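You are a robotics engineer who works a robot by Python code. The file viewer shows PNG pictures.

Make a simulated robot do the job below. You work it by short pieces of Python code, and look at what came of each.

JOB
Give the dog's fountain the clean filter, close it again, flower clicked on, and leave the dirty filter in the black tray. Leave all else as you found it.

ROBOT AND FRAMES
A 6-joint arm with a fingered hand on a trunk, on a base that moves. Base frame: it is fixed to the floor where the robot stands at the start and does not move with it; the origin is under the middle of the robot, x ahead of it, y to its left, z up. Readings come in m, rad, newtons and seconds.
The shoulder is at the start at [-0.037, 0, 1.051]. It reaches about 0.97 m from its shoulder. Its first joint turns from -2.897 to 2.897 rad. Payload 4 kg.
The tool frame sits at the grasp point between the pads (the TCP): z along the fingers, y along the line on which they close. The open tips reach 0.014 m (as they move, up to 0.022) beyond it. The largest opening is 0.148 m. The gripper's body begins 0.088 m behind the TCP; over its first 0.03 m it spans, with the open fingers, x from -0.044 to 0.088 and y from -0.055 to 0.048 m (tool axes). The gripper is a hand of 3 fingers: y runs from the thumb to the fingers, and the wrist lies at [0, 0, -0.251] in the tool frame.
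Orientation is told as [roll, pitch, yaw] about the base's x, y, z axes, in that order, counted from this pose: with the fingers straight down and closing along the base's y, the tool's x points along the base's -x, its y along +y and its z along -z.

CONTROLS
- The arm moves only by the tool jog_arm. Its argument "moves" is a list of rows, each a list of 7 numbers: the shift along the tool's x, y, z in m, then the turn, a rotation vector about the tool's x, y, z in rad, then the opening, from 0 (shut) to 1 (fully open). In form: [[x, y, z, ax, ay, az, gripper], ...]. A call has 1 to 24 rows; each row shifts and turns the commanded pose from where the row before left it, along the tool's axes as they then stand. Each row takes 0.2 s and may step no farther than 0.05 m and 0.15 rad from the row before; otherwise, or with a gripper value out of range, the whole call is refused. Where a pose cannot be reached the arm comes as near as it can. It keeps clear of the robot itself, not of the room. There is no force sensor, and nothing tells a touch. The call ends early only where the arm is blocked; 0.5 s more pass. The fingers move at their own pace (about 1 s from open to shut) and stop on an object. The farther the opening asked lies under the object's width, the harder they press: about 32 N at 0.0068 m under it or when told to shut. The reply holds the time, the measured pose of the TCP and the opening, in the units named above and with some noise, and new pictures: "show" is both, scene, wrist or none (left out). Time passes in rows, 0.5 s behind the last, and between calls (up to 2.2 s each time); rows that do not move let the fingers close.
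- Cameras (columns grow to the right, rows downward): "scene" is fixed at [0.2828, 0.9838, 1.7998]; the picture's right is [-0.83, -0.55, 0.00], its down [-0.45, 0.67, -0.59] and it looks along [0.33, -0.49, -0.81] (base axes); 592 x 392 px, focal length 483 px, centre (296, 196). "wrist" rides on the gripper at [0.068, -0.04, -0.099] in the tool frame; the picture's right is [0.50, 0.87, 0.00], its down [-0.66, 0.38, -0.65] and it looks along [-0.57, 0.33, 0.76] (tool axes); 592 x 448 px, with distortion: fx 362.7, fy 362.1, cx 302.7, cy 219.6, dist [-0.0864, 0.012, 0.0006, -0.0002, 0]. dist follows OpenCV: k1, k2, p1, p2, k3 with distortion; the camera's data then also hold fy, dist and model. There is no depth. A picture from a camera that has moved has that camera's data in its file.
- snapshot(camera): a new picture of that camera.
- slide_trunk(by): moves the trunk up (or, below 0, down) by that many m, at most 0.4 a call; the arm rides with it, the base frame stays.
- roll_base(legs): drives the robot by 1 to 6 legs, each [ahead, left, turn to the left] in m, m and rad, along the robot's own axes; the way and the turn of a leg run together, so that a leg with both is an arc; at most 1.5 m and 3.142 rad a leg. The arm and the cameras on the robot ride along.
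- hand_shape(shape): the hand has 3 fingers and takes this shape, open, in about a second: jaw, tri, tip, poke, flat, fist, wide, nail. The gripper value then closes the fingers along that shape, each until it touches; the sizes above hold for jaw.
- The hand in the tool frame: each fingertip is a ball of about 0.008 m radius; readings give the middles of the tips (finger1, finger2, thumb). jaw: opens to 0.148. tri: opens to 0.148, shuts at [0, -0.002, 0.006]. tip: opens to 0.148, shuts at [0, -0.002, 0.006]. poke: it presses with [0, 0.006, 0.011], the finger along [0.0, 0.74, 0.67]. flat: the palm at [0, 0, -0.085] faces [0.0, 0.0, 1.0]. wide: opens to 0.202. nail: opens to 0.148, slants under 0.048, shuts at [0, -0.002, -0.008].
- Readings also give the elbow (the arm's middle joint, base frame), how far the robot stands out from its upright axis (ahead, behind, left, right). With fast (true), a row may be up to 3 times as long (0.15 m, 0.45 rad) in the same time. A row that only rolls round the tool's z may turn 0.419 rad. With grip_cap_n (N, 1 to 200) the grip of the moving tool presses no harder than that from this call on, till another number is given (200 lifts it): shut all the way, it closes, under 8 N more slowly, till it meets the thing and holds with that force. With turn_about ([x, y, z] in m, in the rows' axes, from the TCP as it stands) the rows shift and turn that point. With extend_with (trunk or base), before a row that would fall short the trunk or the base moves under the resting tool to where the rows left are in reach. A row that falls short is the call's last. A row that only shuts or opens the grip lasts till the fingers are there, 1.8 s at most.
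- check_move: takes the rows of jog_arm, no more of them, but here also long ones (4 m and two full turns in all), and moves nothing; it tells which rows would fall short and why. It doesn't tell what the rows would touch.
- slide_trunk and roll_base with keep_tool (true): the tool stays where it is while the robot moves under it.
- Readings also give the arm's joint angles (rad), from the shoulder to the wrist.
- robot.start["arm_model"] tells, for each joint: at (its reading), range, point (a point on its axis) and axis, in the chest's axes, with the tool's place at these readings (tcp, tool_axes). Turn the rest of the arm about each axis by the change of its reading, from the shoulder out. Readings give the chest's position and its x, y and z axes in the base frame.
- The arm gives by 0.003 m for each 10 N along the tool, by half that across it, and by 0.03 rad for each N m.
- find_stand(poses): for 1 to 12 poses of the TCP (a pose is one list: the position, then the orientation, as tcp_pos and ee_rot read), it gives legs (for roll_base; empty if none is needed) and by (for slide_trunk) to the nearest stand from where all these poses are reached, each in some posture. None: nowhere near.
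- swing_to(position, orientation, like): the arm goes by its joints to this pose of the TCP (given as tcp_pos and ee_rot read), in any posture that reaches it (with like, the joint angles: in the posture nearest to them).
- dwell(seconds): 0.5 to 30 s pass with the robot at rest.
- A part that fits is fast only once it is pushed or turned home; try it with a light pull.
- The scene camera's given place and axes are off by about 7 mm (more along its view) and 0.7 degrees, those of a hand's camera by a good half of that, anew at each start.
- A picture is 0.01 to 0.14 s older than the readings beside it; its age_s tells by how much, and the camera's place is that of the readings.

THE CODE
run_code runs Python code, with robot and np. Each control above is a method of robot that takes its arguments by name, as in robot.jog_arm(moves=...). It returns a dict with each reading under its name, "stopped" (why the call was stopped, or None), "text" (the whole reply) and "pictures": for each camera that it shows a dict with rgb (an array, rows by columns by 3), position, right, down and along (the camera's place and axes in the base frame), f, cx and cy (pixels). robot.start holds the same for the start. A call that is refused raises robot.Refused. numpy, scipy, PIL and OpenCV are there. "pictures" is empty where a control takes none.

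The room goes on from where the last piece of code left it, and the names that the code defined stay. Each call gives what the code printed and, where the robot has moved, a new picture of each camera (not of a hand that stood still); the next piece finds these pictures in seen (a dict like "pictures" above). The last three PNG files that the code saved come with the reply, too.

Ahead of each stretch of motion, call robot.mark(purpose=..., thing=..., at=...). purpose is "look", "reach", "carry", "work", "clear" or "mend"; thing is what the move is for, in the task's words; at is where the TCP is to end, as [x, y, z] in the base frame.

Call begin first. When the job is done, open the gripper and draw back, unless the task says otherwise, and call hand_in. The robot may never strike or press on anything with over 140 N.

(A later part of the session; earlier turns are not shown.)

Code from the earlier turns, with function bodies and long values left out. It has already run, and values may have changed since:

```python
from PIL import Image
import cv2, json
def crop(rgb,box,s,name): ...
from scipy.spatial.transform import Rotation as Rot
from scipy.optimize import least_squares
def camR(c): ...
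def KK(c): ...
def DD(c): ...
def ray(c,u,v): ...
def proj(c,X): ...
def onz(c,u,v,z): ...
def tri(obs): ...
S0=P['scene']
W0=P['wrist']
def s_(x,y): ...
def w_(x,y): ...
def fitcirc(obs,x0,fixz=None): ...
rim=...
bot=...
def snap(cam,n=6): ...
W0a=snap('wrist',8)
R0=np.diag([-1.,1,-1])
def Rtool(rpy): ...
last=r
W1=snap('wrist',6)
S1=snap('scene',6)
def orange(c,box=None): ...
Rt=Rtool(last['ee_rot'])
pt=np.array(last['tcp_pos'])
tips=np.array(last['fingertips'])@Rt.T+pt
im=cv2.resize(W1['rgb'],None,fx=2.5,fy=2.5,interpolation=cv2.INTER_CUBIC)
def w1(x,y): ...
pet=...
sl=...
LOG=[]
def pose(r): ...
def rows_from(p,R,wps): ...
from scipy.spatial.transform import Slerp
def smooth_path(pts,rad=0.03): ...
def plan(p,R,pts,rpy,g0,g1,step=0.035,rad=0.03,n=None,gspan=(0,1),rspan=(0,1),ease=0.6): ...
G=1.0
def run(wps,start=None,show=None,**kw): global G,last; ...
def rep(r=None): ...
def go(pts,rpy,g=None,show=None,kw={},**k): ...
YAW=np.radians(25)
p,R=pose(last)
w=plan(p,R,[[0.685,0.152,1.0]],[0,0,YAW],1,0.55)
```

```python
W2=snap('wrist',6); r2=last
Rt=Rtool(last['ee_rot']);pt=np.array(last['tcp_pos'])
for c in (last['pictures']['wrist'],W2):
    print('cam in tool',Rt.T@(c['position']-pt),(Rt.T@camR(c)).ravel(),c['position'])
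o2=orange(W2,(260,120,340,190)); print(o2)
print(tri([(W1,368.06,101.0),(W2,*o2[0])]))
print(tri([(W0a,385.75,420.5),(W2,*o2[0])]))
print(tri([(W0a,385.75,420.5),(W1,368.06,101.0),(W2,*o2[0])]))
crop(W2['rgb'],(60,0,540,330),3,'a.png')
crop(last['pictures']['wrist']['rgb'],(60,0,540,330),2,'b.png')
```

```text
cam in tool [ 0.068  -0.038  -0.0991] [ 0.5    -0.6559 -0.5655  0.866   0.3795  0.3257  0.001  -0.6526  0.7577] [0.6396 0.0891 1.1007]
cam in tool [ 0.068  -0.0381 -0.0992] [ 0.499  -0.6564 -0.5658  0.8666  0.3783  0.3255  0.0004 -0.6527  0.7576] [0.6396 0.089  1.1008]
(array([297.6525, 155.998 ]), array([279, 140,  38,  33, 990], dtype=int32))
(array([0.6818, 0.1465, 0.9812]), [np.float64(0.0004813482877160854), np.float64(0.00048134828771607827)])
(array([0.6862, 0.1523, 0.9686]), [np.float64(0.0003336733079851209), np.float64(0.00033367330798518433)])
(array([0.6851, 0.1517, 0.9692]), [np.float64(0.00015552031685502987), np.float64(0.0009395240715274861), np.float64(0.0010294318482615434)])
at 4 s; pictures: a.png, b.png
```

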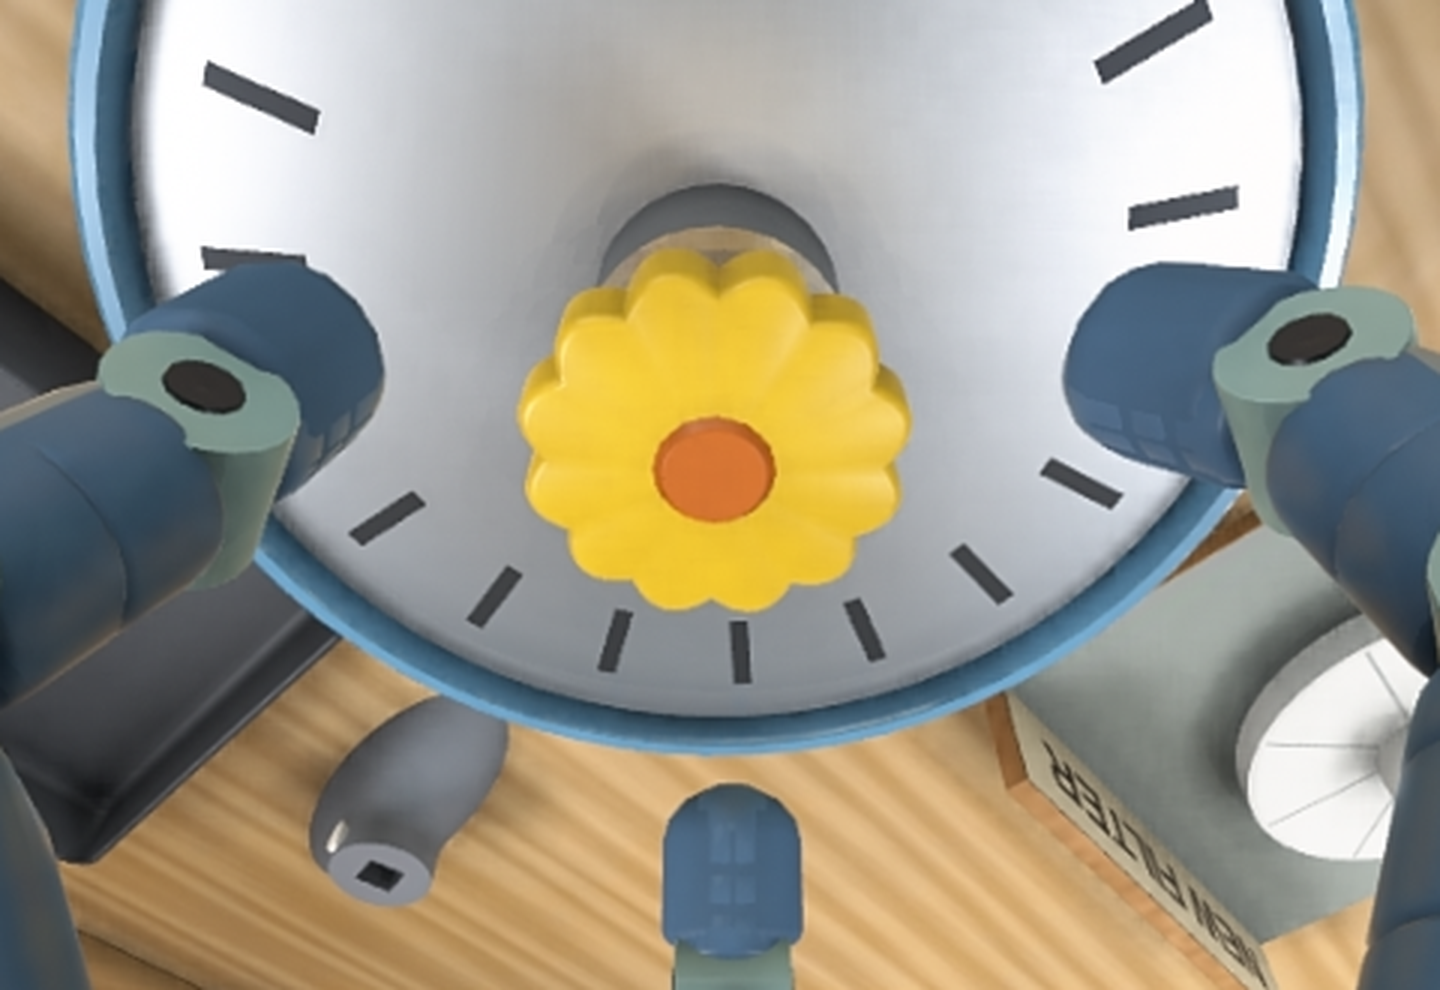

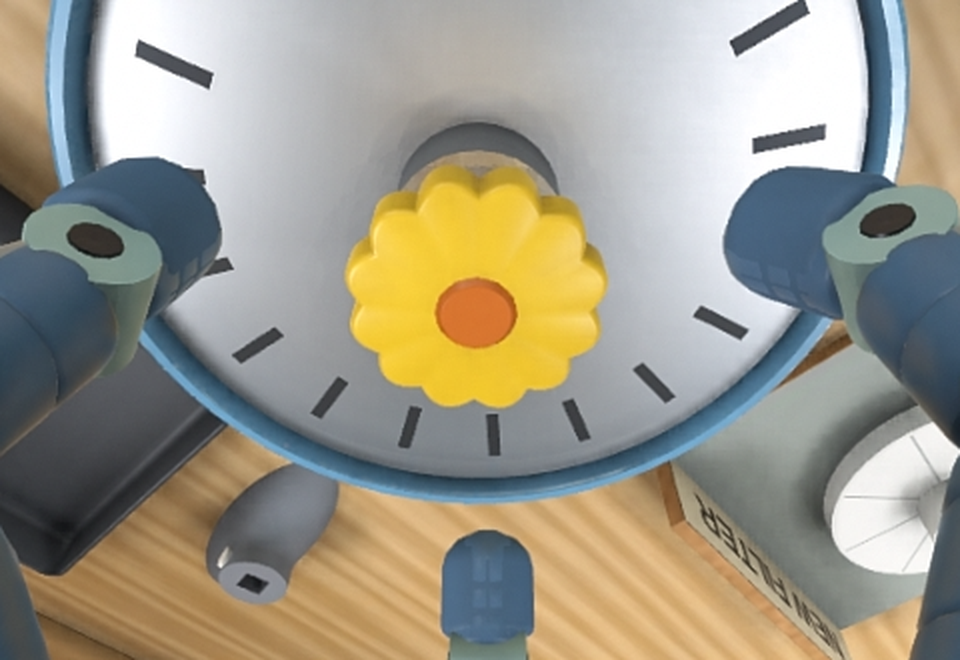

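```python
def slot_obs(c,cen,z,r,ph,win):
    g=cv2.cvtColor(c['rgb'],cv2.COLOR_RGB2GRAY).astype(np.float32)
    out=[]
    bg=cv2.morphologyEx(g,cv2.MORPH_CLOSE,np.ones((win,win),np.uint8))
    d=(bg-g)/(bg+1)
    n,l,st,ce=cv2.connectedComponentsWithStats((d>0.22).astype(np.uint8))
    for k in range(20):
        a=ph+k*np.pi/10; X=np.array([cen[0]+r*np.cos(a),cen[1]+r*np.sin(a),z])
        p=proj(c,X)[0]; ends=proj(c,[X+0.007*np.array([np.cos(a),np.sin(a),0]),X-0.007*np.array([np.cos(a),np.sin(a),0])])
        if not(5<p[0]<587 and 5<p[1]<c['rgb'].shape[0]-5): continue
        i=1+np.argmin(np.linalg.norm(ce[1:]-p,axis=1))
        sc_=c['f']/np.linalg.norm(X-c['position'])
        if np.linalg.norm(ce[i]-p)>max(3,0.007*sc_): continue
        if not(0.1*sc_**2*0.014*0.003<st[i,4]<2.5*sc_**2*0.014*0.004): continue
        m=cv2.dilate((l==i).astype(np.uint8),np.ones((3,3)))>0
        ys,xs=np.nonzero(m); w=np.clip(d[m]-0.05,0,None)
        out.append((k,(xs*w).sum()/w.sum(),(ys*w).sum()/w.sum()))
    return out
a0=[np.arctan2(*(onz(*w1(*p),0.912)[:2]-np.array([.6844,.152]))[::-1])%(np.pi/10) for p in sl]; print(np.round(a0,3))
ph=np.median(a0)
views={'W0':W0a,'W1':W1,'W2':W2,'S':S1}
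SO={}
for n,c in views.items():
    cen=(.6844,.152) if n!='S' else (.691,.159)
    SO[n]=slot_obs(c,cen,0.912,0.080,ph,13 if n in('W1','W2') else 5); print(n,len(SO[n]),[k for k,_,_ in SO[n]])
tiles=[]
for n,c in views.items():
    im=cv2.resize(c['rgb'],None,fx=3,fy=3,interpolation=cv2.INTER_CUBIC)
    for k,u,v in SO[n]: cv2.circle(im,(int(u*3+1),int(v*3+1)),3,(255,0,0),-1); cv2.putText(im,str(k),(int(u*3+6),int(v*3)),0,.5,(255,0,0))
    tiles.append(im)
Image.fromarray(np.vstack([tiles[1][:700,300:1700],tiles[2][:800,200:1600]])).save('a.png')
Image.fromarray(np.hstack([tiles[0][1000:1340,900:1400],tiles[3][200:540,850:1200]])).resize((1700,680)).save('b.png')
```

```text
[0.145 0.185 0.219 0.261 0.281 0.002 0.041 0.088 0.118 0.143 0.184 0.22
 0.255]
W0 10 [5, 6, 7, 8, 9, 14, 15, 16, 17, 18]
W1 9 [4, 5, 6, 7, 8, 15, 16, 17, 18]
W2 4 [5, 6, 8, 16]
S 14 [4, 5, 6, 7, 8, 9, 12, 13, 14, 15, 16, 17, 18, 19]
at 4 s; pictures: a.png, b.png
```

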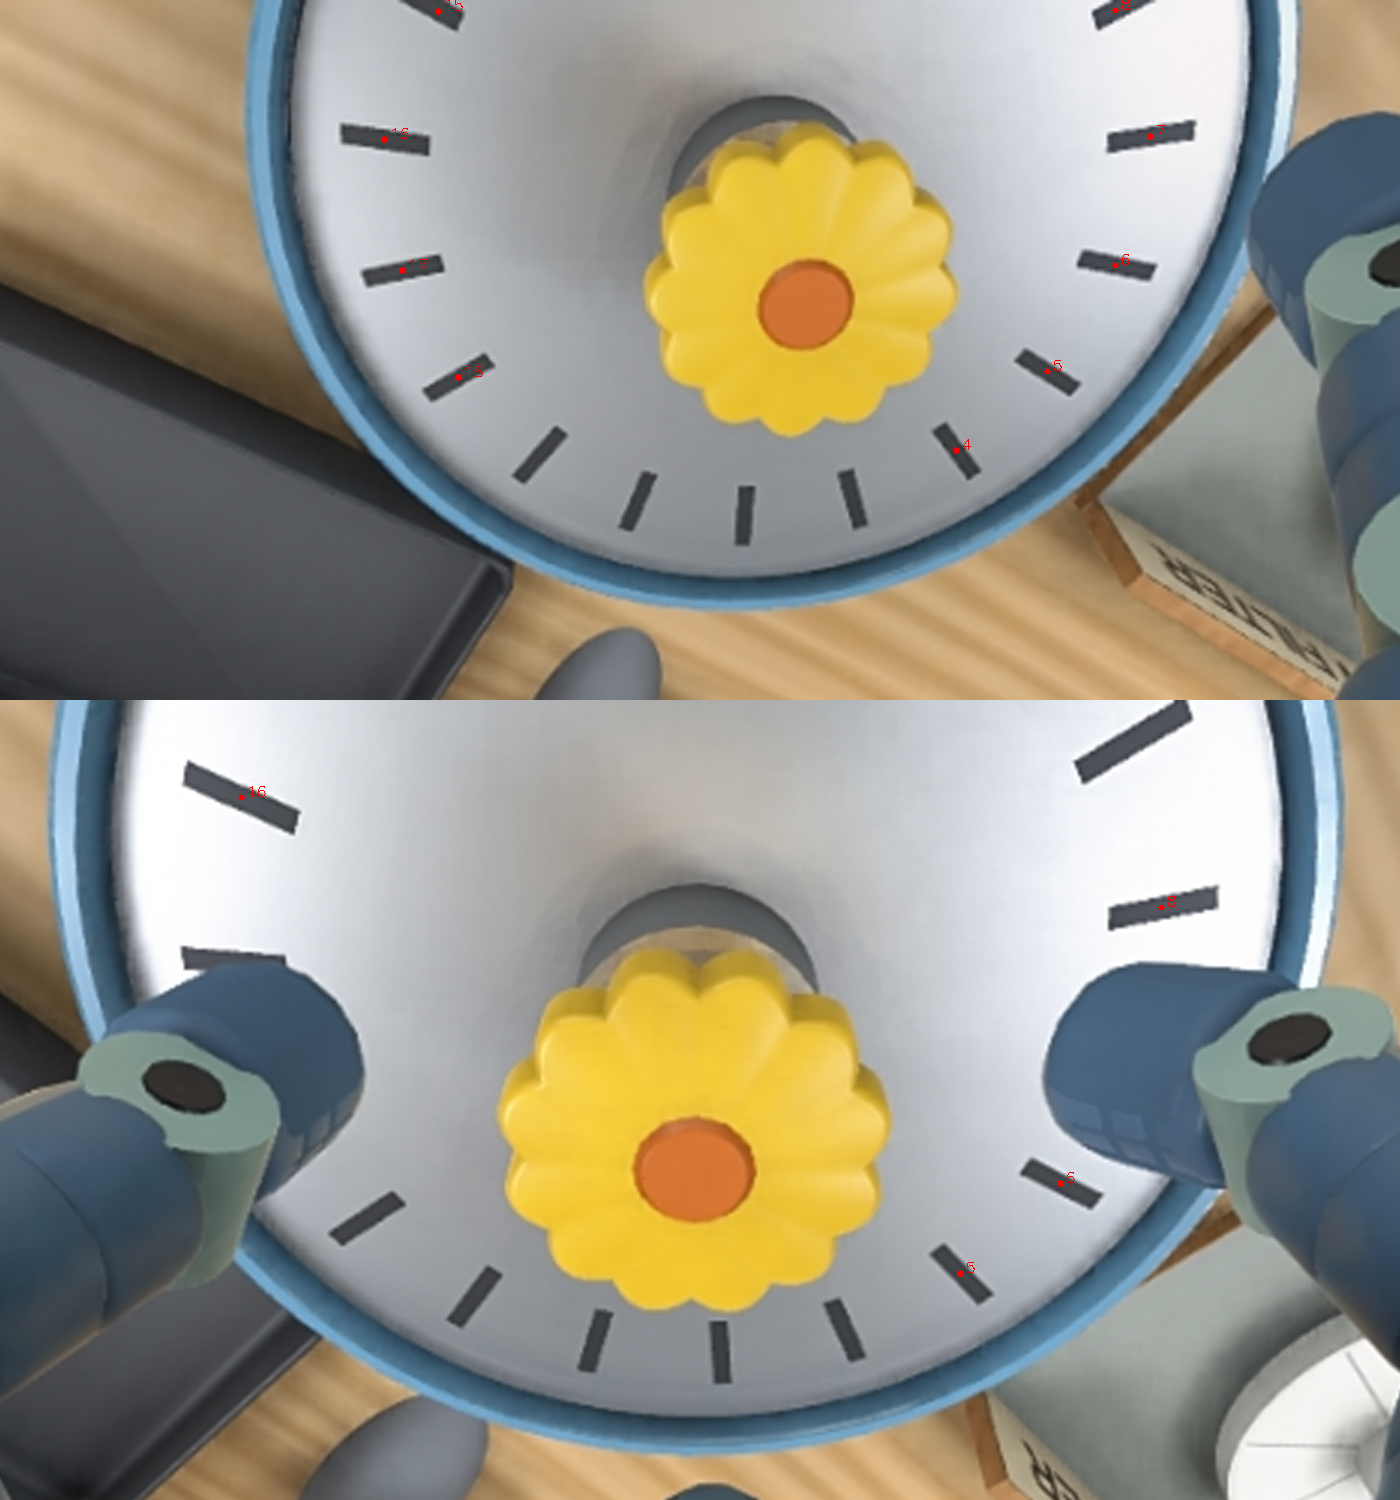

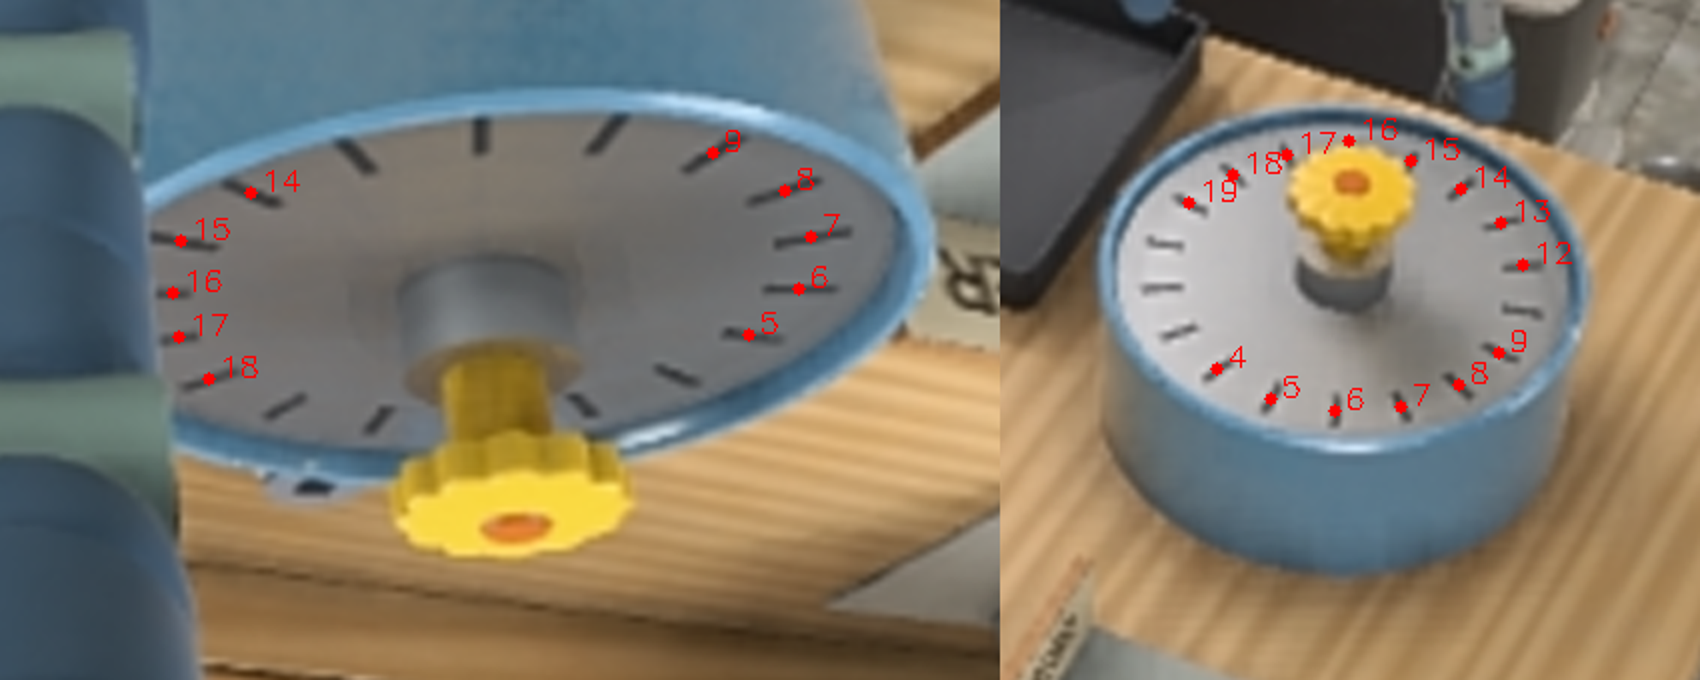

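```python
NS=22; DA=2*np.pi/NS
def slot_obs(c,cen,z,r,ph,win):
    g=cv2.cvtColor(c['rgb'],cv2.COLOR_RGB2GRAY).astype(np.float32)
    out=[]
    bg=cv2.morphologyEx(g,cv2.MORPH_CLOSE,np.ones((win,win),np.uint8))
    d=(bg-g)/(bg+1)
    n,l,st,ce=cv2.connectedComponentsWithStats((d>0.22).astype(np.uint8))
    for k in range(NS):
        a=ph+k*DA; X=np.array([cen[0]+r*np.cos(a),cen[1]+r*np.sin(a),z])
        p=proj(c,X)[0]
        if not(5<p[0]<587 and 5<p[1]<c['rgb'].shape[0]-5): continue
        i=1+np.argmin(np.linalg.norm(ce[1:]-p,axis=1))
        sc_=c['f']/np.linalg.norm(X-c['position'])
        if np.linalg.norm(ce[i]-p)>max(3,0.007*sc_): continue
        if st[i,1]==0 or st[i,0]==0 or st[i,0]+st[i,2]>=592: continue
        if not(0.1*sc_**2*0.014*0.003<st[i,4]<2.5*sc_**2*0.014*0.004): continue
        m=cv2.dilate((l==i).astype(np.uint8),np.ones((3,3)))>0
        ys,xs=np.nonzero(m); w=np.clip(d[m]-0.05,0,None)
        out.append((k,(xs*w).sum()/w.sum(),(ys*w).sum()/w.sum()))
    return out
a0=[np.arctan2(*(onz(*w1(*p),0.912)[:2]-np.array([.6844,.152]))[::-1])%DA for p in sl]; print(np.round(a0,3))
ph=np.median(a0)
for n,c in views.items():
    cen=(.6844,.152) if n!='S' else (.691,.159)
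    SO[n]=slot_obs(c,cen,0.912,0.080,ph,13 if n in('W1','W2') else 5); print(n,len(SO[n]),[k for k,_,_ in SO[n]])
def adj(c,d):
    R=camR(c); o=dict(c); o['position']=np.array(c['position'])+R@d[:3]; R2=R@Rot.from_rotvec(d[3:6]).as_matrix()
    o['right'],o['down'],o['along']=R2.T; return o
def w2(x,y): return (60+x/3-.33,y/3-.33)
PT={'fl':{'W0':(385.7,420.9),'W1':(368.06,101.0),'W2':(297.65,156.0),'S':(341.55,96.6)},
    'ov':{'W0':(351.6,414.1),'W1':(292.3,267.8),'W2':w2(379,876),'S':(249.6,116.6)},
    'tr':{'W1':w1(524,706)[1:],'W2':w2(84,860),'S':(236.6,92.6)},
    }
X0={'fl':[.685,.152,.968],'ov':[.908,.266,.867],'tr':[1.0,.2,.858]}
def BA(verbose=True):
    names=list(PT); wn=[n for n in views if n!='S']
    def unpack(x):
        return x[:6],x[6:12],x[12:17],x[17:17+3*len(names)].reshape(-1,3),x[17+3*len(names):].reshape(-1,6)
    def res(x,parts=False):
        m,s,L,X,pv=unpack(x); out=[];info={}
        cs={n:adj(views[n],m+pv[i]) for i,n in enumerate(wn)}; cs['S']=adj(views['S'],s)
        for n,c in cs.items():
            if SO.get(n):
                o=np.array(SO[n]); a=L[4]+o[:,0]*DA
                e=proj(c,np.stack([L[0]+L[3]*np.cos(a),L[1]+L[3]*np.sin(a),L[2]+0*a],1))-o[:,1:]
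                out+=list(e.ravel()/0.4); info['slots'+n]=np.round(np.linalg.norm(e,axis=1),1)
        for i,k in enumerate(names):
            for n,uv in PT[k].items():
                e=proj(cs[n],X[i])[0]-uv; out+=list(e/(0.7 if k!='tr' else 1.5)); info[k+n]=e.round(1)
        out+=list((X[0,:2]-L[:2])/0.0007)
        out+=list(m[:3]/0.003)+list(m[3:]/0.006)+list(s[:3]/0.007)+list(s[3:]/0.01)+list((pv[:,:3]/0.0004).ravel())+list((pv[:,3:]/0.001).ravel())
        return info if parts else np.array(out)
    x0=np.r_[np.zeros(12),.685,.152,.912,.08,ph,np.ravel([X0[k] for k in names]),np.zeros(6*len(wn))]
    r=least_squares(res,x0,loss='soft_l1',x_scale=0.001)
    sd=np.sqrt(np.diag(np.linalg.inv(r.jac.T@r.jac)))
    m,s,L,X,pv=unpack(r.x)
    if verbose:
        print('mount',m,'sd',sd[:6]);print('scene',s);print('lid',L,sd[12:17]);print(dict(zip(names,X)));print(pv);print(res(r.x,True))
    return m,s,L,dict(zip(names,X))
MNT,SCN,LID,XP=BA()
```

```text
[0.002 0.071 0.133 0.204 0.252 0.03  0.098 0.174 0.232 0.    0.07  0.134
 0.198]
W0 11 [3, 4, 7, 8, 9, 13, 14, 17, 18, 19, 20]
W1 7 [2, 3, 7, 8, 18, 19, 20]
W2 5 [2, 4, 7, 9, 18]
S 13 [1, 2, 3, 4, 7, 8, 9, 12, 13, 14, 18, 19, 20]
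mount [-0.0029  0.0009  0.0012 -0.01    0.0002  0.0053] sd [0.0033 0.0026 0.0028 0.003  0.0032 0.003 ]
scene [ 0.001  -0.0105  0.0025  0.0009  0.0073  0.0044]
lid [0.6871 0.1486 0.9218 0.0781 0.1247] [0.003  0.0026 0.0036 0.0005 0.0046]
{'fl': array([0.6871, 0.1487, 0.9772]), 'ov': array([0.9015, 0.257 , 0.8815]), 'tr': array([0.9896, 0.1979, 0.875 ])}
[[-0.0001  0.0002 -0.0003 -0.0008 -0.0001  0.0002]
 [ 0.     -0.0007  0.0003  0.0006  0.0001  0.0001]
 [ 0.      0.0003  0.     -0.      0.     -0.0002]]
{'slotsW0': array([0.8, 3.4, 2.6, 0.8, 2.3, 0.4, 3.5, 2.9, 1.9, 0.7, 1.7]), 'slotsW1': array([2.5, 4.3, 7.4, 1.8, 7.9, 0.9, 7.9]), 'slotsW2': array([ 4. , 11.2, 10.8,  6.7,  6. ]), 'slotsS': array([2. , 0.9, 0.7, 2.5, 2.1, 0.1, 1.9, 1.9, 0.6, 0.9, 2.8, 0.4, 1.8]), 'flW0': array([1.3, 0.3]), 'flW1': array([-0.5,  1.8]), 'flW2': array([ 0.3, -1. ]), 'flS': array([ 0.2, -0.2]), 'ovW0': array([1.8, 0. ]), 'ovW1': array([0. , 0.2]), 'ovW2': array([-0.2, -0.5]), 'ovS': array([-0.2, -0.3]), 'trW1': array([0.8, 0.3]), 'trW2': array([-0.8, -0.3]), 'trS': array([0.2, 0.7])}
at 4 s; pictures: none, as the robot has not moved
```

```python
NS=18; DA=2*np.pi/NS
a0=[np.arctan2(*(onz(*w1(*p),0.912)[:2]-np.array([.6844,.152]))[::-1])%DA for p in sl]; print(np.round(a0,3))
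ph=np.median(a0)
for n,c in views.items():
    cen=(.6844,.152) if n!='S' else (.691,.159)
    SO[n]=slot_obs(c,cen,0.912,0.080,ph,13 if n in('W1','W2') else 5); print(n,len(SO[n]),[k for k,_,_ in SO[n]])
MNT,SCN,LID,XP=BA()
```

```text
[0.319 0.325 0.324 0.331 0.316 0.316 0.32  0.332 0.328 0.318 0.324 0.324
 0.325]
W0 17 [0, 2, 3, 4, 5, 6, 7, 8, 9, 10, 11, 12, 13, 14, 15, 16, 17]
W1 11 [0, 1, 2, 3, 4, 5, 6, 14, 15, 16, 17]
W2 9 [0, 1, 2, 3, 4, 5, 7, 14, 17]
S 18 [0, 1, 2, 3, 4, 5, 6, 7, 8, 9, 10, 11, 12, 13, 14, 15, 16, 17]
mount [ 0.0006  0.0006  0.0021 -0.0092  0.0023  0.0022] sd [0.0021 0.0025 0.003  0.0016 0.0023 0.002 ]
scene [ 0.0058 -0.0048 -0.0035  0.0005  0.0032  0.0005]
lid [0.6855 0.1526 0.9197 0.0791 0.3221] [0.002  0.002  0.0036 0.0002 0.0022]
{'fl': array([0.6853, 0.1524, 0.9742]), 'ov': array([0.9011, 0.262 , 0.8783]), 'tr': array([0.9902, 0.2026, 0.8718])}
[[ 0.      0.     -0.0001 -0.0001  0.0004 -0.0002]
 [-0.0001 -0.0002  0.0007  0.0002 -0.0002  0.0001]
 [ 0.0001  0.0002 -0.0003 -0.0002 -0.0001  0.0002]]
{'slotsW0': array([0.1, 0.2, 0.1, 0.6, 0.4, 0.2, 0.2, 0.4, 0.1, 0.1, 0. , 0. , 0. ,
       3.3, 2.4, 0.3, 0.3]), 'slotsW1': array([0.1, 0.1, 0. , 0. , 0.1, 0.1, 0.1, 0.3, 0.2, 0.1, 0.1]), 'slotsW2': array([0. , 0.1, 0.2, 0.1, 0.1, 0. , 0.1, 0.1, 0.1]), 'slotsS': array([0.2, 0.1, 0.1, 0.1, 0.1, 0.2, 0. , 0. , 0.3, 0.2, 0.1, 0. , 0.1,
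       0.7, 1.7, 0. , 0.1, 0.1]), 'flW0': array([-0.1, -0.4]), 'flW1': array([-0.1,  0.1]), 'flW2': array([0.1, 0.1]), 'flS': array([ 0.2, -0. ]), 'ovW0': array([0.5, 0.1]), 'ovW1': array([ 0. , -0.2]), 'ovW2': array([-0.1, -0.1]), 'ovS': array([-0.4, -0.4]), 'trW1': array([ 0.5, -0. ]), 'trW2': array([-0.5,  0. ]), 'trS': array([0.1, 0.4])}
at 4 s; pictures: none, as the robot has not moved
```

```python
def cw(c): return adj(c,MNT)
def cs(c): return adj(c,SCN)
AX=np.array([0.6854,0.1525])
def rz(c,u,v,ax=None,near=True,r=None):
    # height at which the ray meets the cylinder of radius r about the axis
    ax=AX if ax is None else ax
    o,d=ray(c,u,v); a=d[:2]@d[:2]; b=2*d[:2]@(o[:2]-ax); cc=(o[:2]-ax)@(o[:2]-ax)-r*r
    D=b*b-4*a*cc
    if D<0: return None
    t=(-b+(-1 if near else 1)*np.sqrt(D))/(2*a); return o[2]+t*d[2]
def side_r(c,u,v,ax=None):
    ax=AX if ax is None else ax
    o,d=ray(c,u,v); return float(np.cross(d[:2]/np.linalg.norm(d[:2]),ax-o[:2]))
def w0z(x,y): return (cw(W0a),350+(x+.5)/14-.5,360+(y+.5)/14-.5)
print('flower r',side_r(*w0z(215,790)),side_r(*w0z(780,790)))
print('stem r',side_r(*w0z(338,560)),side_r(*w0z(583,560)))
print('hub r',side_r(*w0z(233,380)),side_r(*w0z(645,380)))
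print('petal top/bot',rz(*w0z(515,725),r=.0268),rz(*w0z(505,632),r=.0268))
print('stem bot',rz(*w0z(455,440),r=.012))
print('hub top/bot',rz(*w0z(450,405),r=.02),rz(*w0z(445,218),r=.02))
c=cw(W2)
print('W2 hub r',side_r(c,*w2(600,280)),side_r(c,*w2(836,280)),'top/bot',rz(c,*w2(718,228),r=.02),rz(c,*w2(718,184),r=.02))
print('W2 petal top/bot',rz(c,*w2(668,278),r=.0268),rz(c,*w2(672,250),r=.0268),'far',rz(c,*w2(672,610),r=.0268,near=False), 'r',side_r(c,*w2(518,410)),side_r(c,*w2(912,412)))
rimo=[(cw(W0a),)+o[1:] for o in rim if o[0] is W0]+[(cs(S1),o[1]-.4,o[2]-.4) for o in rim if o[0] is S0]
print('rim',fitcirc(rimo,[.69,.16,.92,.1]))
boto=[(cw(W0a),)+o[1:] for o in bot if o[0] is W0]+[(cs(S1),o[1]-.4,o[2]-.4) for o in bot if o[0] is S0]
print('bot',fitcirc(boto,[.69,.16,.83,.1]))
def s_(x,y): return (cs(S1),210+x/5-.4,40+y/5-.4)
def w_(x,y): return (cw(W0a),190+x/4-.37,270+y/4-.37)
print('table corner',tri([s_(1105,345),(cw(W0a),150+455/3-.33,617/3-.33)]))
print('mat corner',tri([s_(757,775),w_(1300,178)]))
print('mat corner2',tri([s_(443,655),(cw(W1),)+w1(1167,420)[1:],(cw(W2),*w2(1010,697))]))
```

```text
flower r 0.02710536575471506 -0.026548944979639527
stem r 0.012325793734404844 -0.011672928763948764
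hub r 0.020511668444415265 -0.02080538642558294
petal top/bot 0.9715331445836856 0.9629850666998244
stem bot 0.9384099863694763
hub top/bot 0.9382130979408334 0.9191799034282173
W2 hub r 0.020409788794086392 -0.02076588581330516 top/bot 0.9379006099727584 0.9170519209226853
W2 petal top/bot 0.9730915712056694 0.9639215515023332 far 0.9712424152833131 r 0.02677730021420597 -0.027045846608633843
rim (array([0.6846, 0.1543, 0.9261, 0.105 ]), np.float64(0.0031128614404794114))
bot (array([0.6842, 0.1529, 0.8414, 0.0995]), np.float64(0.0019007625724372923))
table corner (array([ 0.5141, -0.0768,  0.8405]), [np.float64(0.0006361354132900725), np.float64(0.0006361354132896787)])
mat corner (array([0.5307, 0.3041, 0.848 ]), [np.float64(1.858262586982685e-05), np.float64(1.8582625870084843e-05)])
mat corner2 (array([0.6999, 0.3292, 0.8531]), [np.float64(0.0011187737863331444), np.float64(0.0013793521297267768), np.float64(0.0013501452443619626)])
at 4 s; pictures: none, as the robot has not moved
```

```python
ca=0.7563; sa=np.sqrt(1-ca*ca); c30,s30=np.cos(np.pi/6),.5
MR=np.array([[.5,c30,0],[-ca*c30,ca*s30,-sa],[-sa*c30,sa*s30,ca]]).T
MP=np.array([0.0684,-0.0395,-0.0993])
def campose(c):
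    R=camR(c)@MR.T; return np.array(c['position'])-R@MP,R
def rpy_of(R): return Rot.from_matrix(R@R0.T).as_euler('xyz')
def here():
    c=robot.snapshot(camera='wrist')['pictures']['wrist']; return campose(c)
for c in (W0a,W1,W2):
    p,R=campose(c); print(p,rpy_of(R))
def go(pts,rpy,g=None,show='wrist',kw={},pre=[],post=[],**k):
    p,R=here(); w=plan(p,R,pts,rpy,G,G if g is None else g,**k)
    w=[(p,R,x) for x in pre]+w
    w+= [(w[-1][0],w[-1][1],x) for x in post]
    r=run(w,start=(p,R),show=show,**kw); rep()
    p,R=here(); print('  cam-derived',p,rpy_of(R)); return r
def tipcentre(r=None):
    T=np.array((r or last)['fingertips']); A=np.c_[2*T[:,:2],np.ones(3)]; s=np.linalg.solve(A,(T[:,:2]**2).sum(1))
    return s[:2],np.sqrt(s[2]+s[0]**2+s[1]**2)-0.008,T[:,2]
robot.mark(purpose='reach',thing='flower',at=[0.6854,0.1525,0.973])
go([[0.6854,0.1525,0.973]],[0,0,YAW],0.46,n=3)
W3=snap('wrist',4); crop(W3['rgb'],(100,60,500,360),3.5,'a.png')
```

```text
[ 0.3622 -0.1633  1.0515] [-0.0018 -0.0005 -0.0015]
[0.7075 0.1265 1.0529] [ 0.0001 -0.0017  0.1322]
[0.6847 0.1535 1.0013] [-0.0033  0.0015  0.4389]
t 5.2 tcp [0.6871, 0.1508, 0.9712] rot [-0.002, 0.002, 0.438] w 0.0645 tips [[0.0346, 0.0195, 0.0063], [-0.0343, 0.0204, 0.0062], [0.0004, -0.0413, 0.0061]] q [0.374, 0.033, 0.0, 2.049, 0.082, 0.895, -2.295] stopped None
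  cam-derived [0.686  0.1514 0.9717] [-0.0005  0.0002  0.4362]
at 5 s; pictures: scene, wrist, a.png
```

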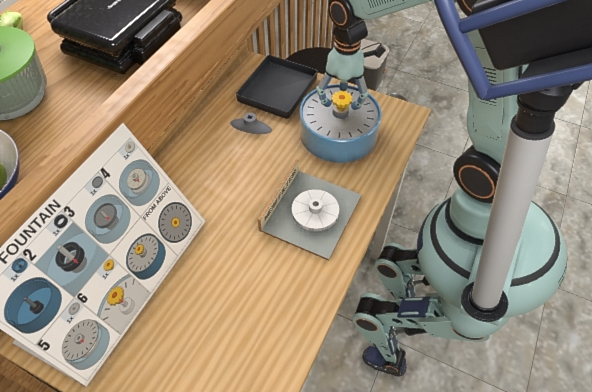

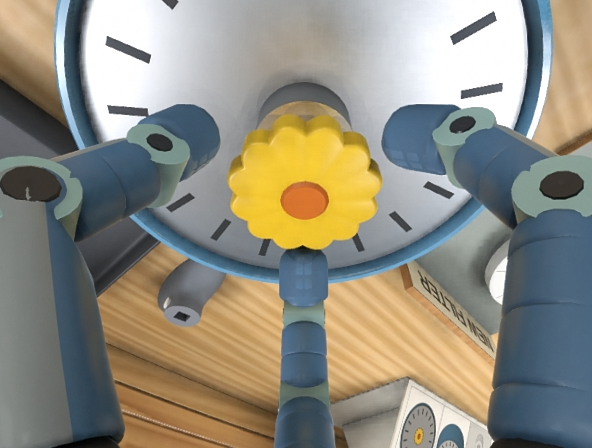

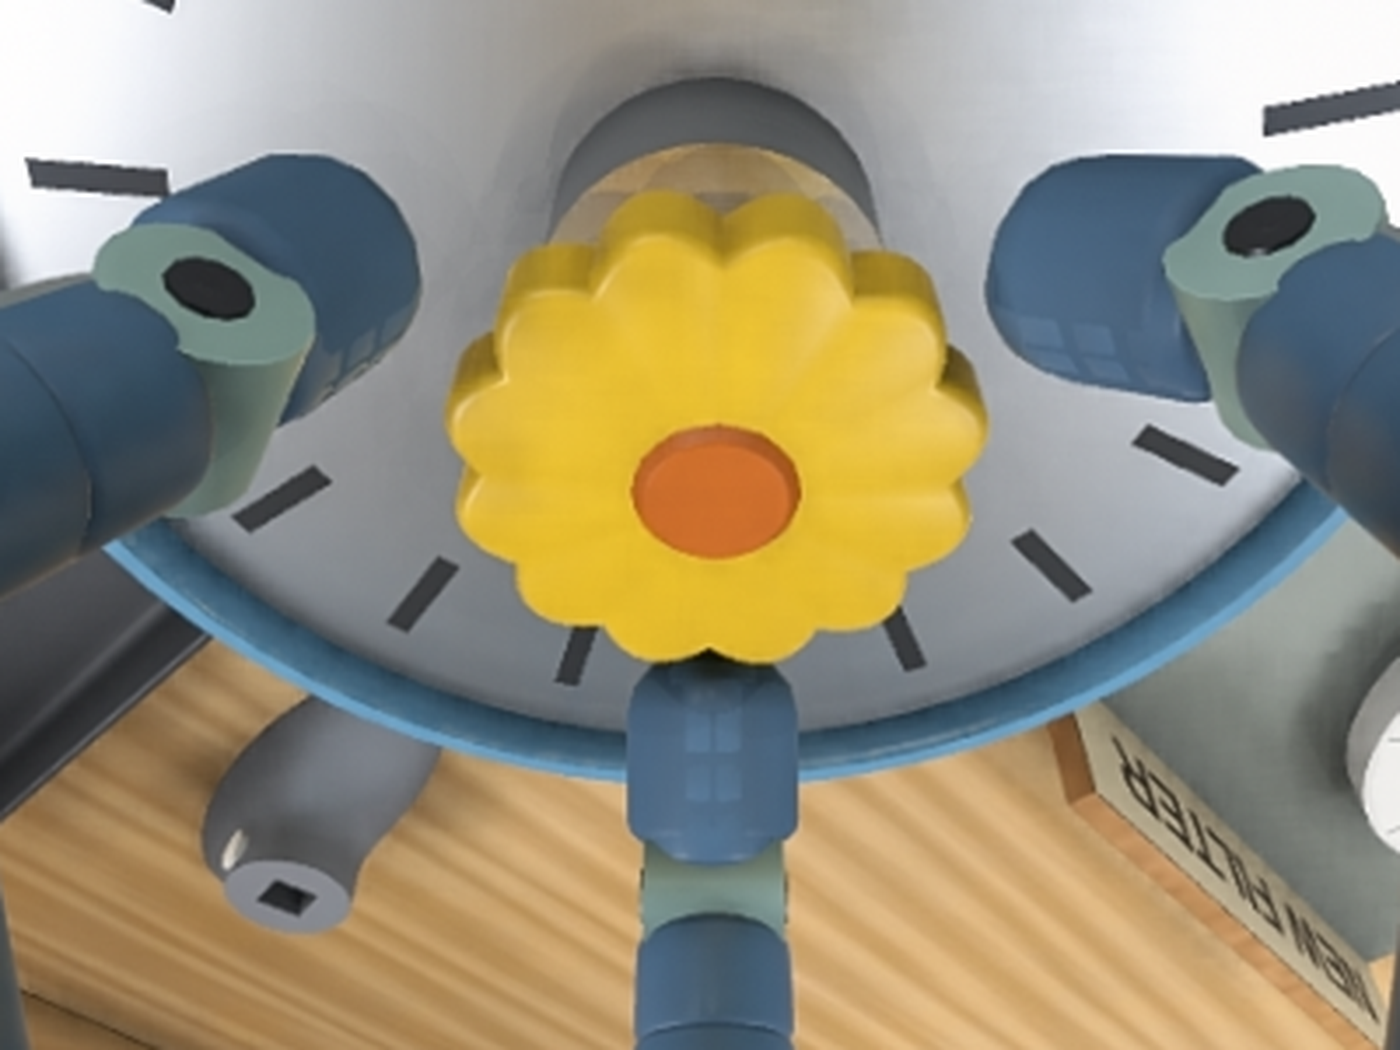

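```python
views['W3']=W3
SO['W3']=slot_obs(cw(W3),LID[:2],LID[2],LID[3],LID[4],17); print([k for k,_,_ in SO['W3']])
SO['W0']=[o for o in SO['W0'] if o[0] not in (14,15)]; SO['S']=[o for o in SO['S'] if o[0] not in (13,14)]
o3=orange(W3,(260,160,350,240)); print(o3)
PT['fl']['W3']=tuple(o3[0]); PT['ov']['W3']=(100+287/3.5-.36,60+898/3.5-.36)
MNT,SCN,LID,XP=BA()
for i in range(3):
    p,R=here(); print(p,rpy_of(R))
```

```text
[0, 1, 3, 4, 5, 7, 8, 14, 15, 17]
(array([304.2267, 199.9278]), array([ 282,  182,   46,   37, 1288], dtype=int32))
mount [-0.0004  0.0006  0.0021 -0.008   0.0027  0.0021] sd [0.002  0.0025 0.003  0.0015 0.0022 0.0019]
scene [ 0.0036 -0.0023 -0.005   0.0025  0.0048  0.0006]
lid [0.6859 0.1518 0.9192 0.0793 0.3218] [0.0019 0.0019 0.0035 0.0002 0.0022]
{'fl': array([0.6858, 0.1517, 0.9734]), 'ov': array([0.9018, 0.2614, 0.8776]), 'tr': array([0.9909, 0.2018, 0.871 ])}
[[ 0.     -0.     -0.     -0.0002  0.0004 -0.0002]
 [-0.0001 -0.0003  0.0006  0.0002 -0.0003  0.0002]
 [ 0.0002 -0.0001 -0.0005 -0.0001 -0.0001  0.0004]
 [-0.0001  0.0009  0.     -0.      0.     -0.0004]]
{'slotsW0': array([0.2, 0.1, 0.1, 0.6, 0.4, 0.2, 0.2, 0.4, 0.1, 0.2, 0.1, 0.1, 0.1,
       0.1, 0.1]), 'slotsW1': array([0.1, 0.2, 0.1, 0. , 0.1, 0.1, 0.1, 0.4, 0.2, 0.1, 0.1]), 'slotsW2': array([0.1, 0.2, 0.2, 0.1, 0. , 0. , 0.1, 0.2, 0.1]), 'slotsW3': array([0.3, 2. , 2.1, 0.5, 0.3, 0.1, 0.4, 0.4, 5.4, 0.3]), 'slotsS': array([0.1, 0.1, 0.1, 0.1, 0.1, 0.3, 0. , 0. , 0.3, 0.1, 0. , 0.1, 0. ,
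       0.1, 0.1, 0.1]), 'flW0': array([-0.2, -0.5]), 'flW1': array([-0.2,  0. ]), 'flW2': array([ 0.1, -0.2]), 'flS': array([0.1, 0.1]), 'flW3': array([0.1, 0.4]), 'ovW0': array([0.4, 0.2]), 'ovW1': array([ 0. , -0.1]), 'ovW2': array([-0.1, -0.1]), 'ovS': array([-0.4, -0.3]), 'ovW3': array([ 0.1, -0.1]), 'trW1': array([ 0.5, -0. ]), 'trW2': array([-0.6,  0.1]), 'trS': array([0.1, 0.6])}
[0.686  0.1514 0.9717] [-0.0005  0.0002  0.4362]
[0.686  0.1514 0.9717] [-0.0005  0.0002  0.4362]
[0.686  0.1514 0.9717] [-0.0005  0.0002  0.4362]
at 5 s; pictures: none, as the robot has not moved
```

```python
CMD=[np.array([0.686,0.1518,0.972]),Rtool([0,0,YAW])]
RES=[]
def send(w,show='wrist',**kw):
    global CMD
    r=run(w,start=tuple(CMD),show=show,**kw); CMD=[np.array(w[-1][0],float),w[-1][1]]
    p,R=pose(r); e=p-CMD[0]; er=Rot.from_matrix(R@CMD[1].T).as_rotvec()
    p2,R2=here(); e2=p2-CMD[0]; er2=Rot.from_matrix(R2@CMD[1].T).as_rotvec()
    RES.append((CMD[0].copy(),e,er,e2,er2))
    print('t',r['t'],'cmd',CMD[0],'err mm',(e*1000).round(1),(e2*1000).round(1),'rot err mrad',(er*1000).round(0),(er2*1000).round(0),'w',r['gripper_width'],'stopped',r['stopped'])
    c,rr,z=tipcentre(r); print('   tips centre mm',(c*1000).round(1),'r',round(rr*1000,1),'z',z*1000,'q',r['joint angles'])
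    return r
def go(pts,rpy=None,g=None,show='wrist',kw={},pre=[],post=[],**k):
    p,R=CMD; g0=pre[-1] if pre else G
    w=plan(p,R,pts,R if rpy is None else rpy,g0,g0 if g is None else g,**k)
    w=[(p,R,x) for x in pre]+w
    w+= [(w[-1][0],w[-1][1],x) for x in post]
    return send(w,show=show,**kw)
def grip(g,**kw): return send([(CMD[0],CMD[1],g)],**kw)
grip(0.0,grip_cap_n=30)
print(last['text'])
W4=snap('wrist',4); crop(W4['rgb'],(100,60,500,360),3.5,'a.png'); print(orange(W4,(260,160,350,240)))
```

```text
t 6.9 cmd [0.686  0.1518 0.972 ] err mm [ 0.8 -0.5 -0.5] [ 0.9 -0.4 -0.5] rot err mrad [-1. -3. -0.] [-1. -0. -0.] w 0.0457 stopped None
   tips centre mm [-0.   1.9] r 22.1 z [6.5 4.3 5.2] q [0.374, 0.033, 0.0, 2.051, 0.08, 0.892, -2.295]
t: 6.9
tcp_pos: [0.6868, 0.1513, 0.9715]
ee_rot: [-0.002, -0.002, 0.436]
gripper_width: 0.0457
shape: jaw
fingertips: [[0.0263, 0.0164, 0.0065], [-0.0266, 0.0159, 0.0043], [-0.0001, -0.0282, 0.0052]]
joint angles: [0.374, 0.033, 0.0, 2.051, 0.08, 0.892, -2.295]
elbow: [0.405, 0.2327, 1.4089]
joints allow a turn about the tool's z of: [5.236, -0.698]
trunk travel left (down, up): [-0.202, 0.115]
robot x, y, heading: [0.3302, 0.2416, 0.131]
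stands out: [0.401, 0.308, 0.349, 0.26]
chest position: [0.2626, 0.2318, 1.0553]
chest axes: [[0.9754, 0.1297, -0.178], [-0.1317, 0.9913, 0.0003], [0.1765, 0.0232, 0.984]]
(array([306.1788, 201.8682]), array([ 284,  184,   46,   36, 1275], dtype=int32))
at 7 s; pictures: scene, wrist, a.png
```

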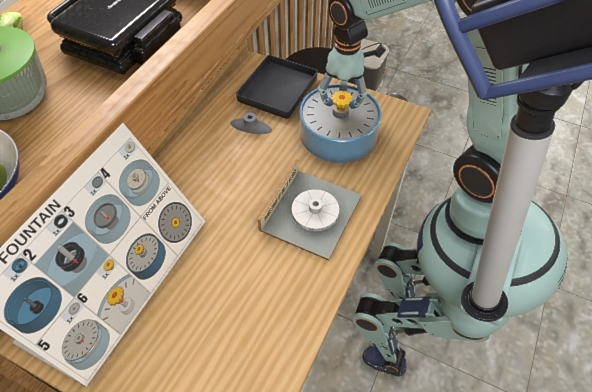

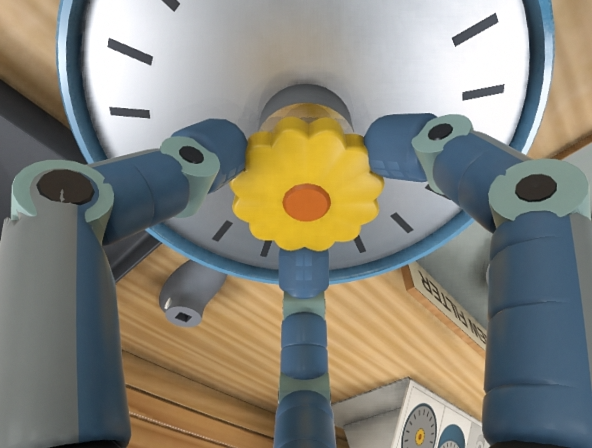

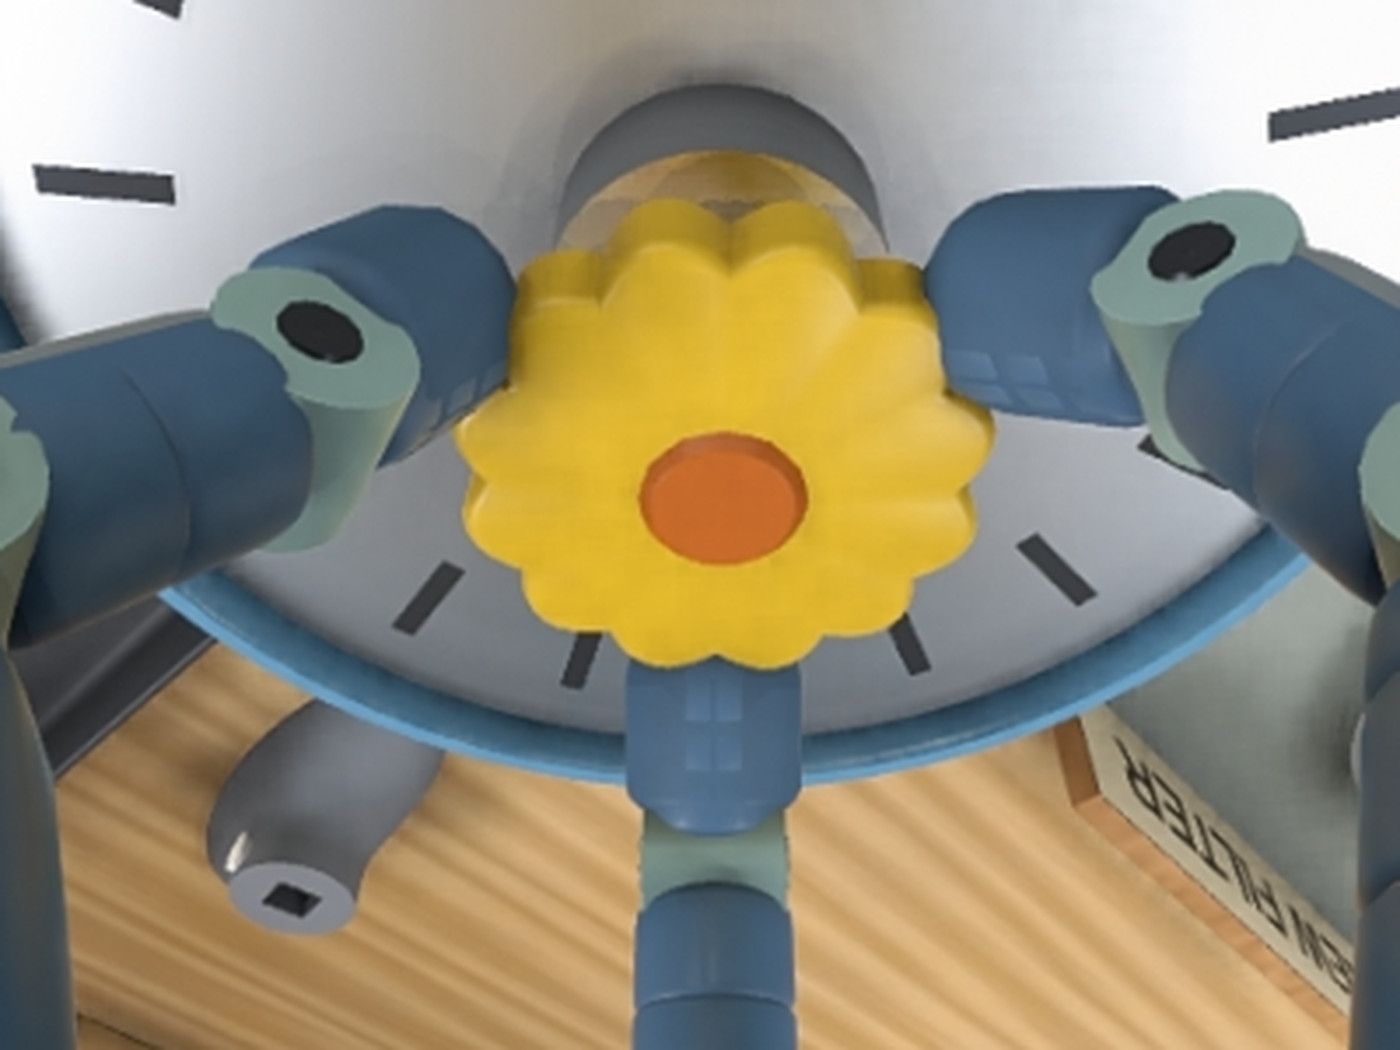

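```python
FL_GRIP=(CMD[0].copy(),W4,last)
robot.mark(purpose='work',thing='flower',at=[0.686,0.152,1.012])
p=CMD[0].copy()+[0.0003,0.0005,0]
send([(p+[0,0,d],CMD[1],0.0) for d in (0.003,0.007,0.012,0.02,0.03,0.04)])
W5=snap('wrist',4); S5=snap('scene',4); crop(W5['rgb'],(100,0,500,300),3.5,'a.png'); print(orange(W5,(260,160,350,240)))
crop(S5['rgb'],(290,50,390,170),9,'b.png')
```

```text
t 8.6 cmd [0.6863 0.1523 1.012 ] err mm [-0.3  0.9 -1.1] [-1.6  0.2  1. ] rot err mrad [-2.  1.  2.] [-2. -1.  1.] w 0.0461 stopped None
   tips centre mm [0.2 1.4] r 22.4 z [5.5 4.3 5.6] q [0.377, -0.024, 0.0, 1.997, 0.075, 1.004, -2.288]
(array([306.9992, 202.2057]), array([ 285,  185,   45,   36, 1264], dtype=int32))
at 9 s; pictures: scene, wrist, a.png, b.png
```

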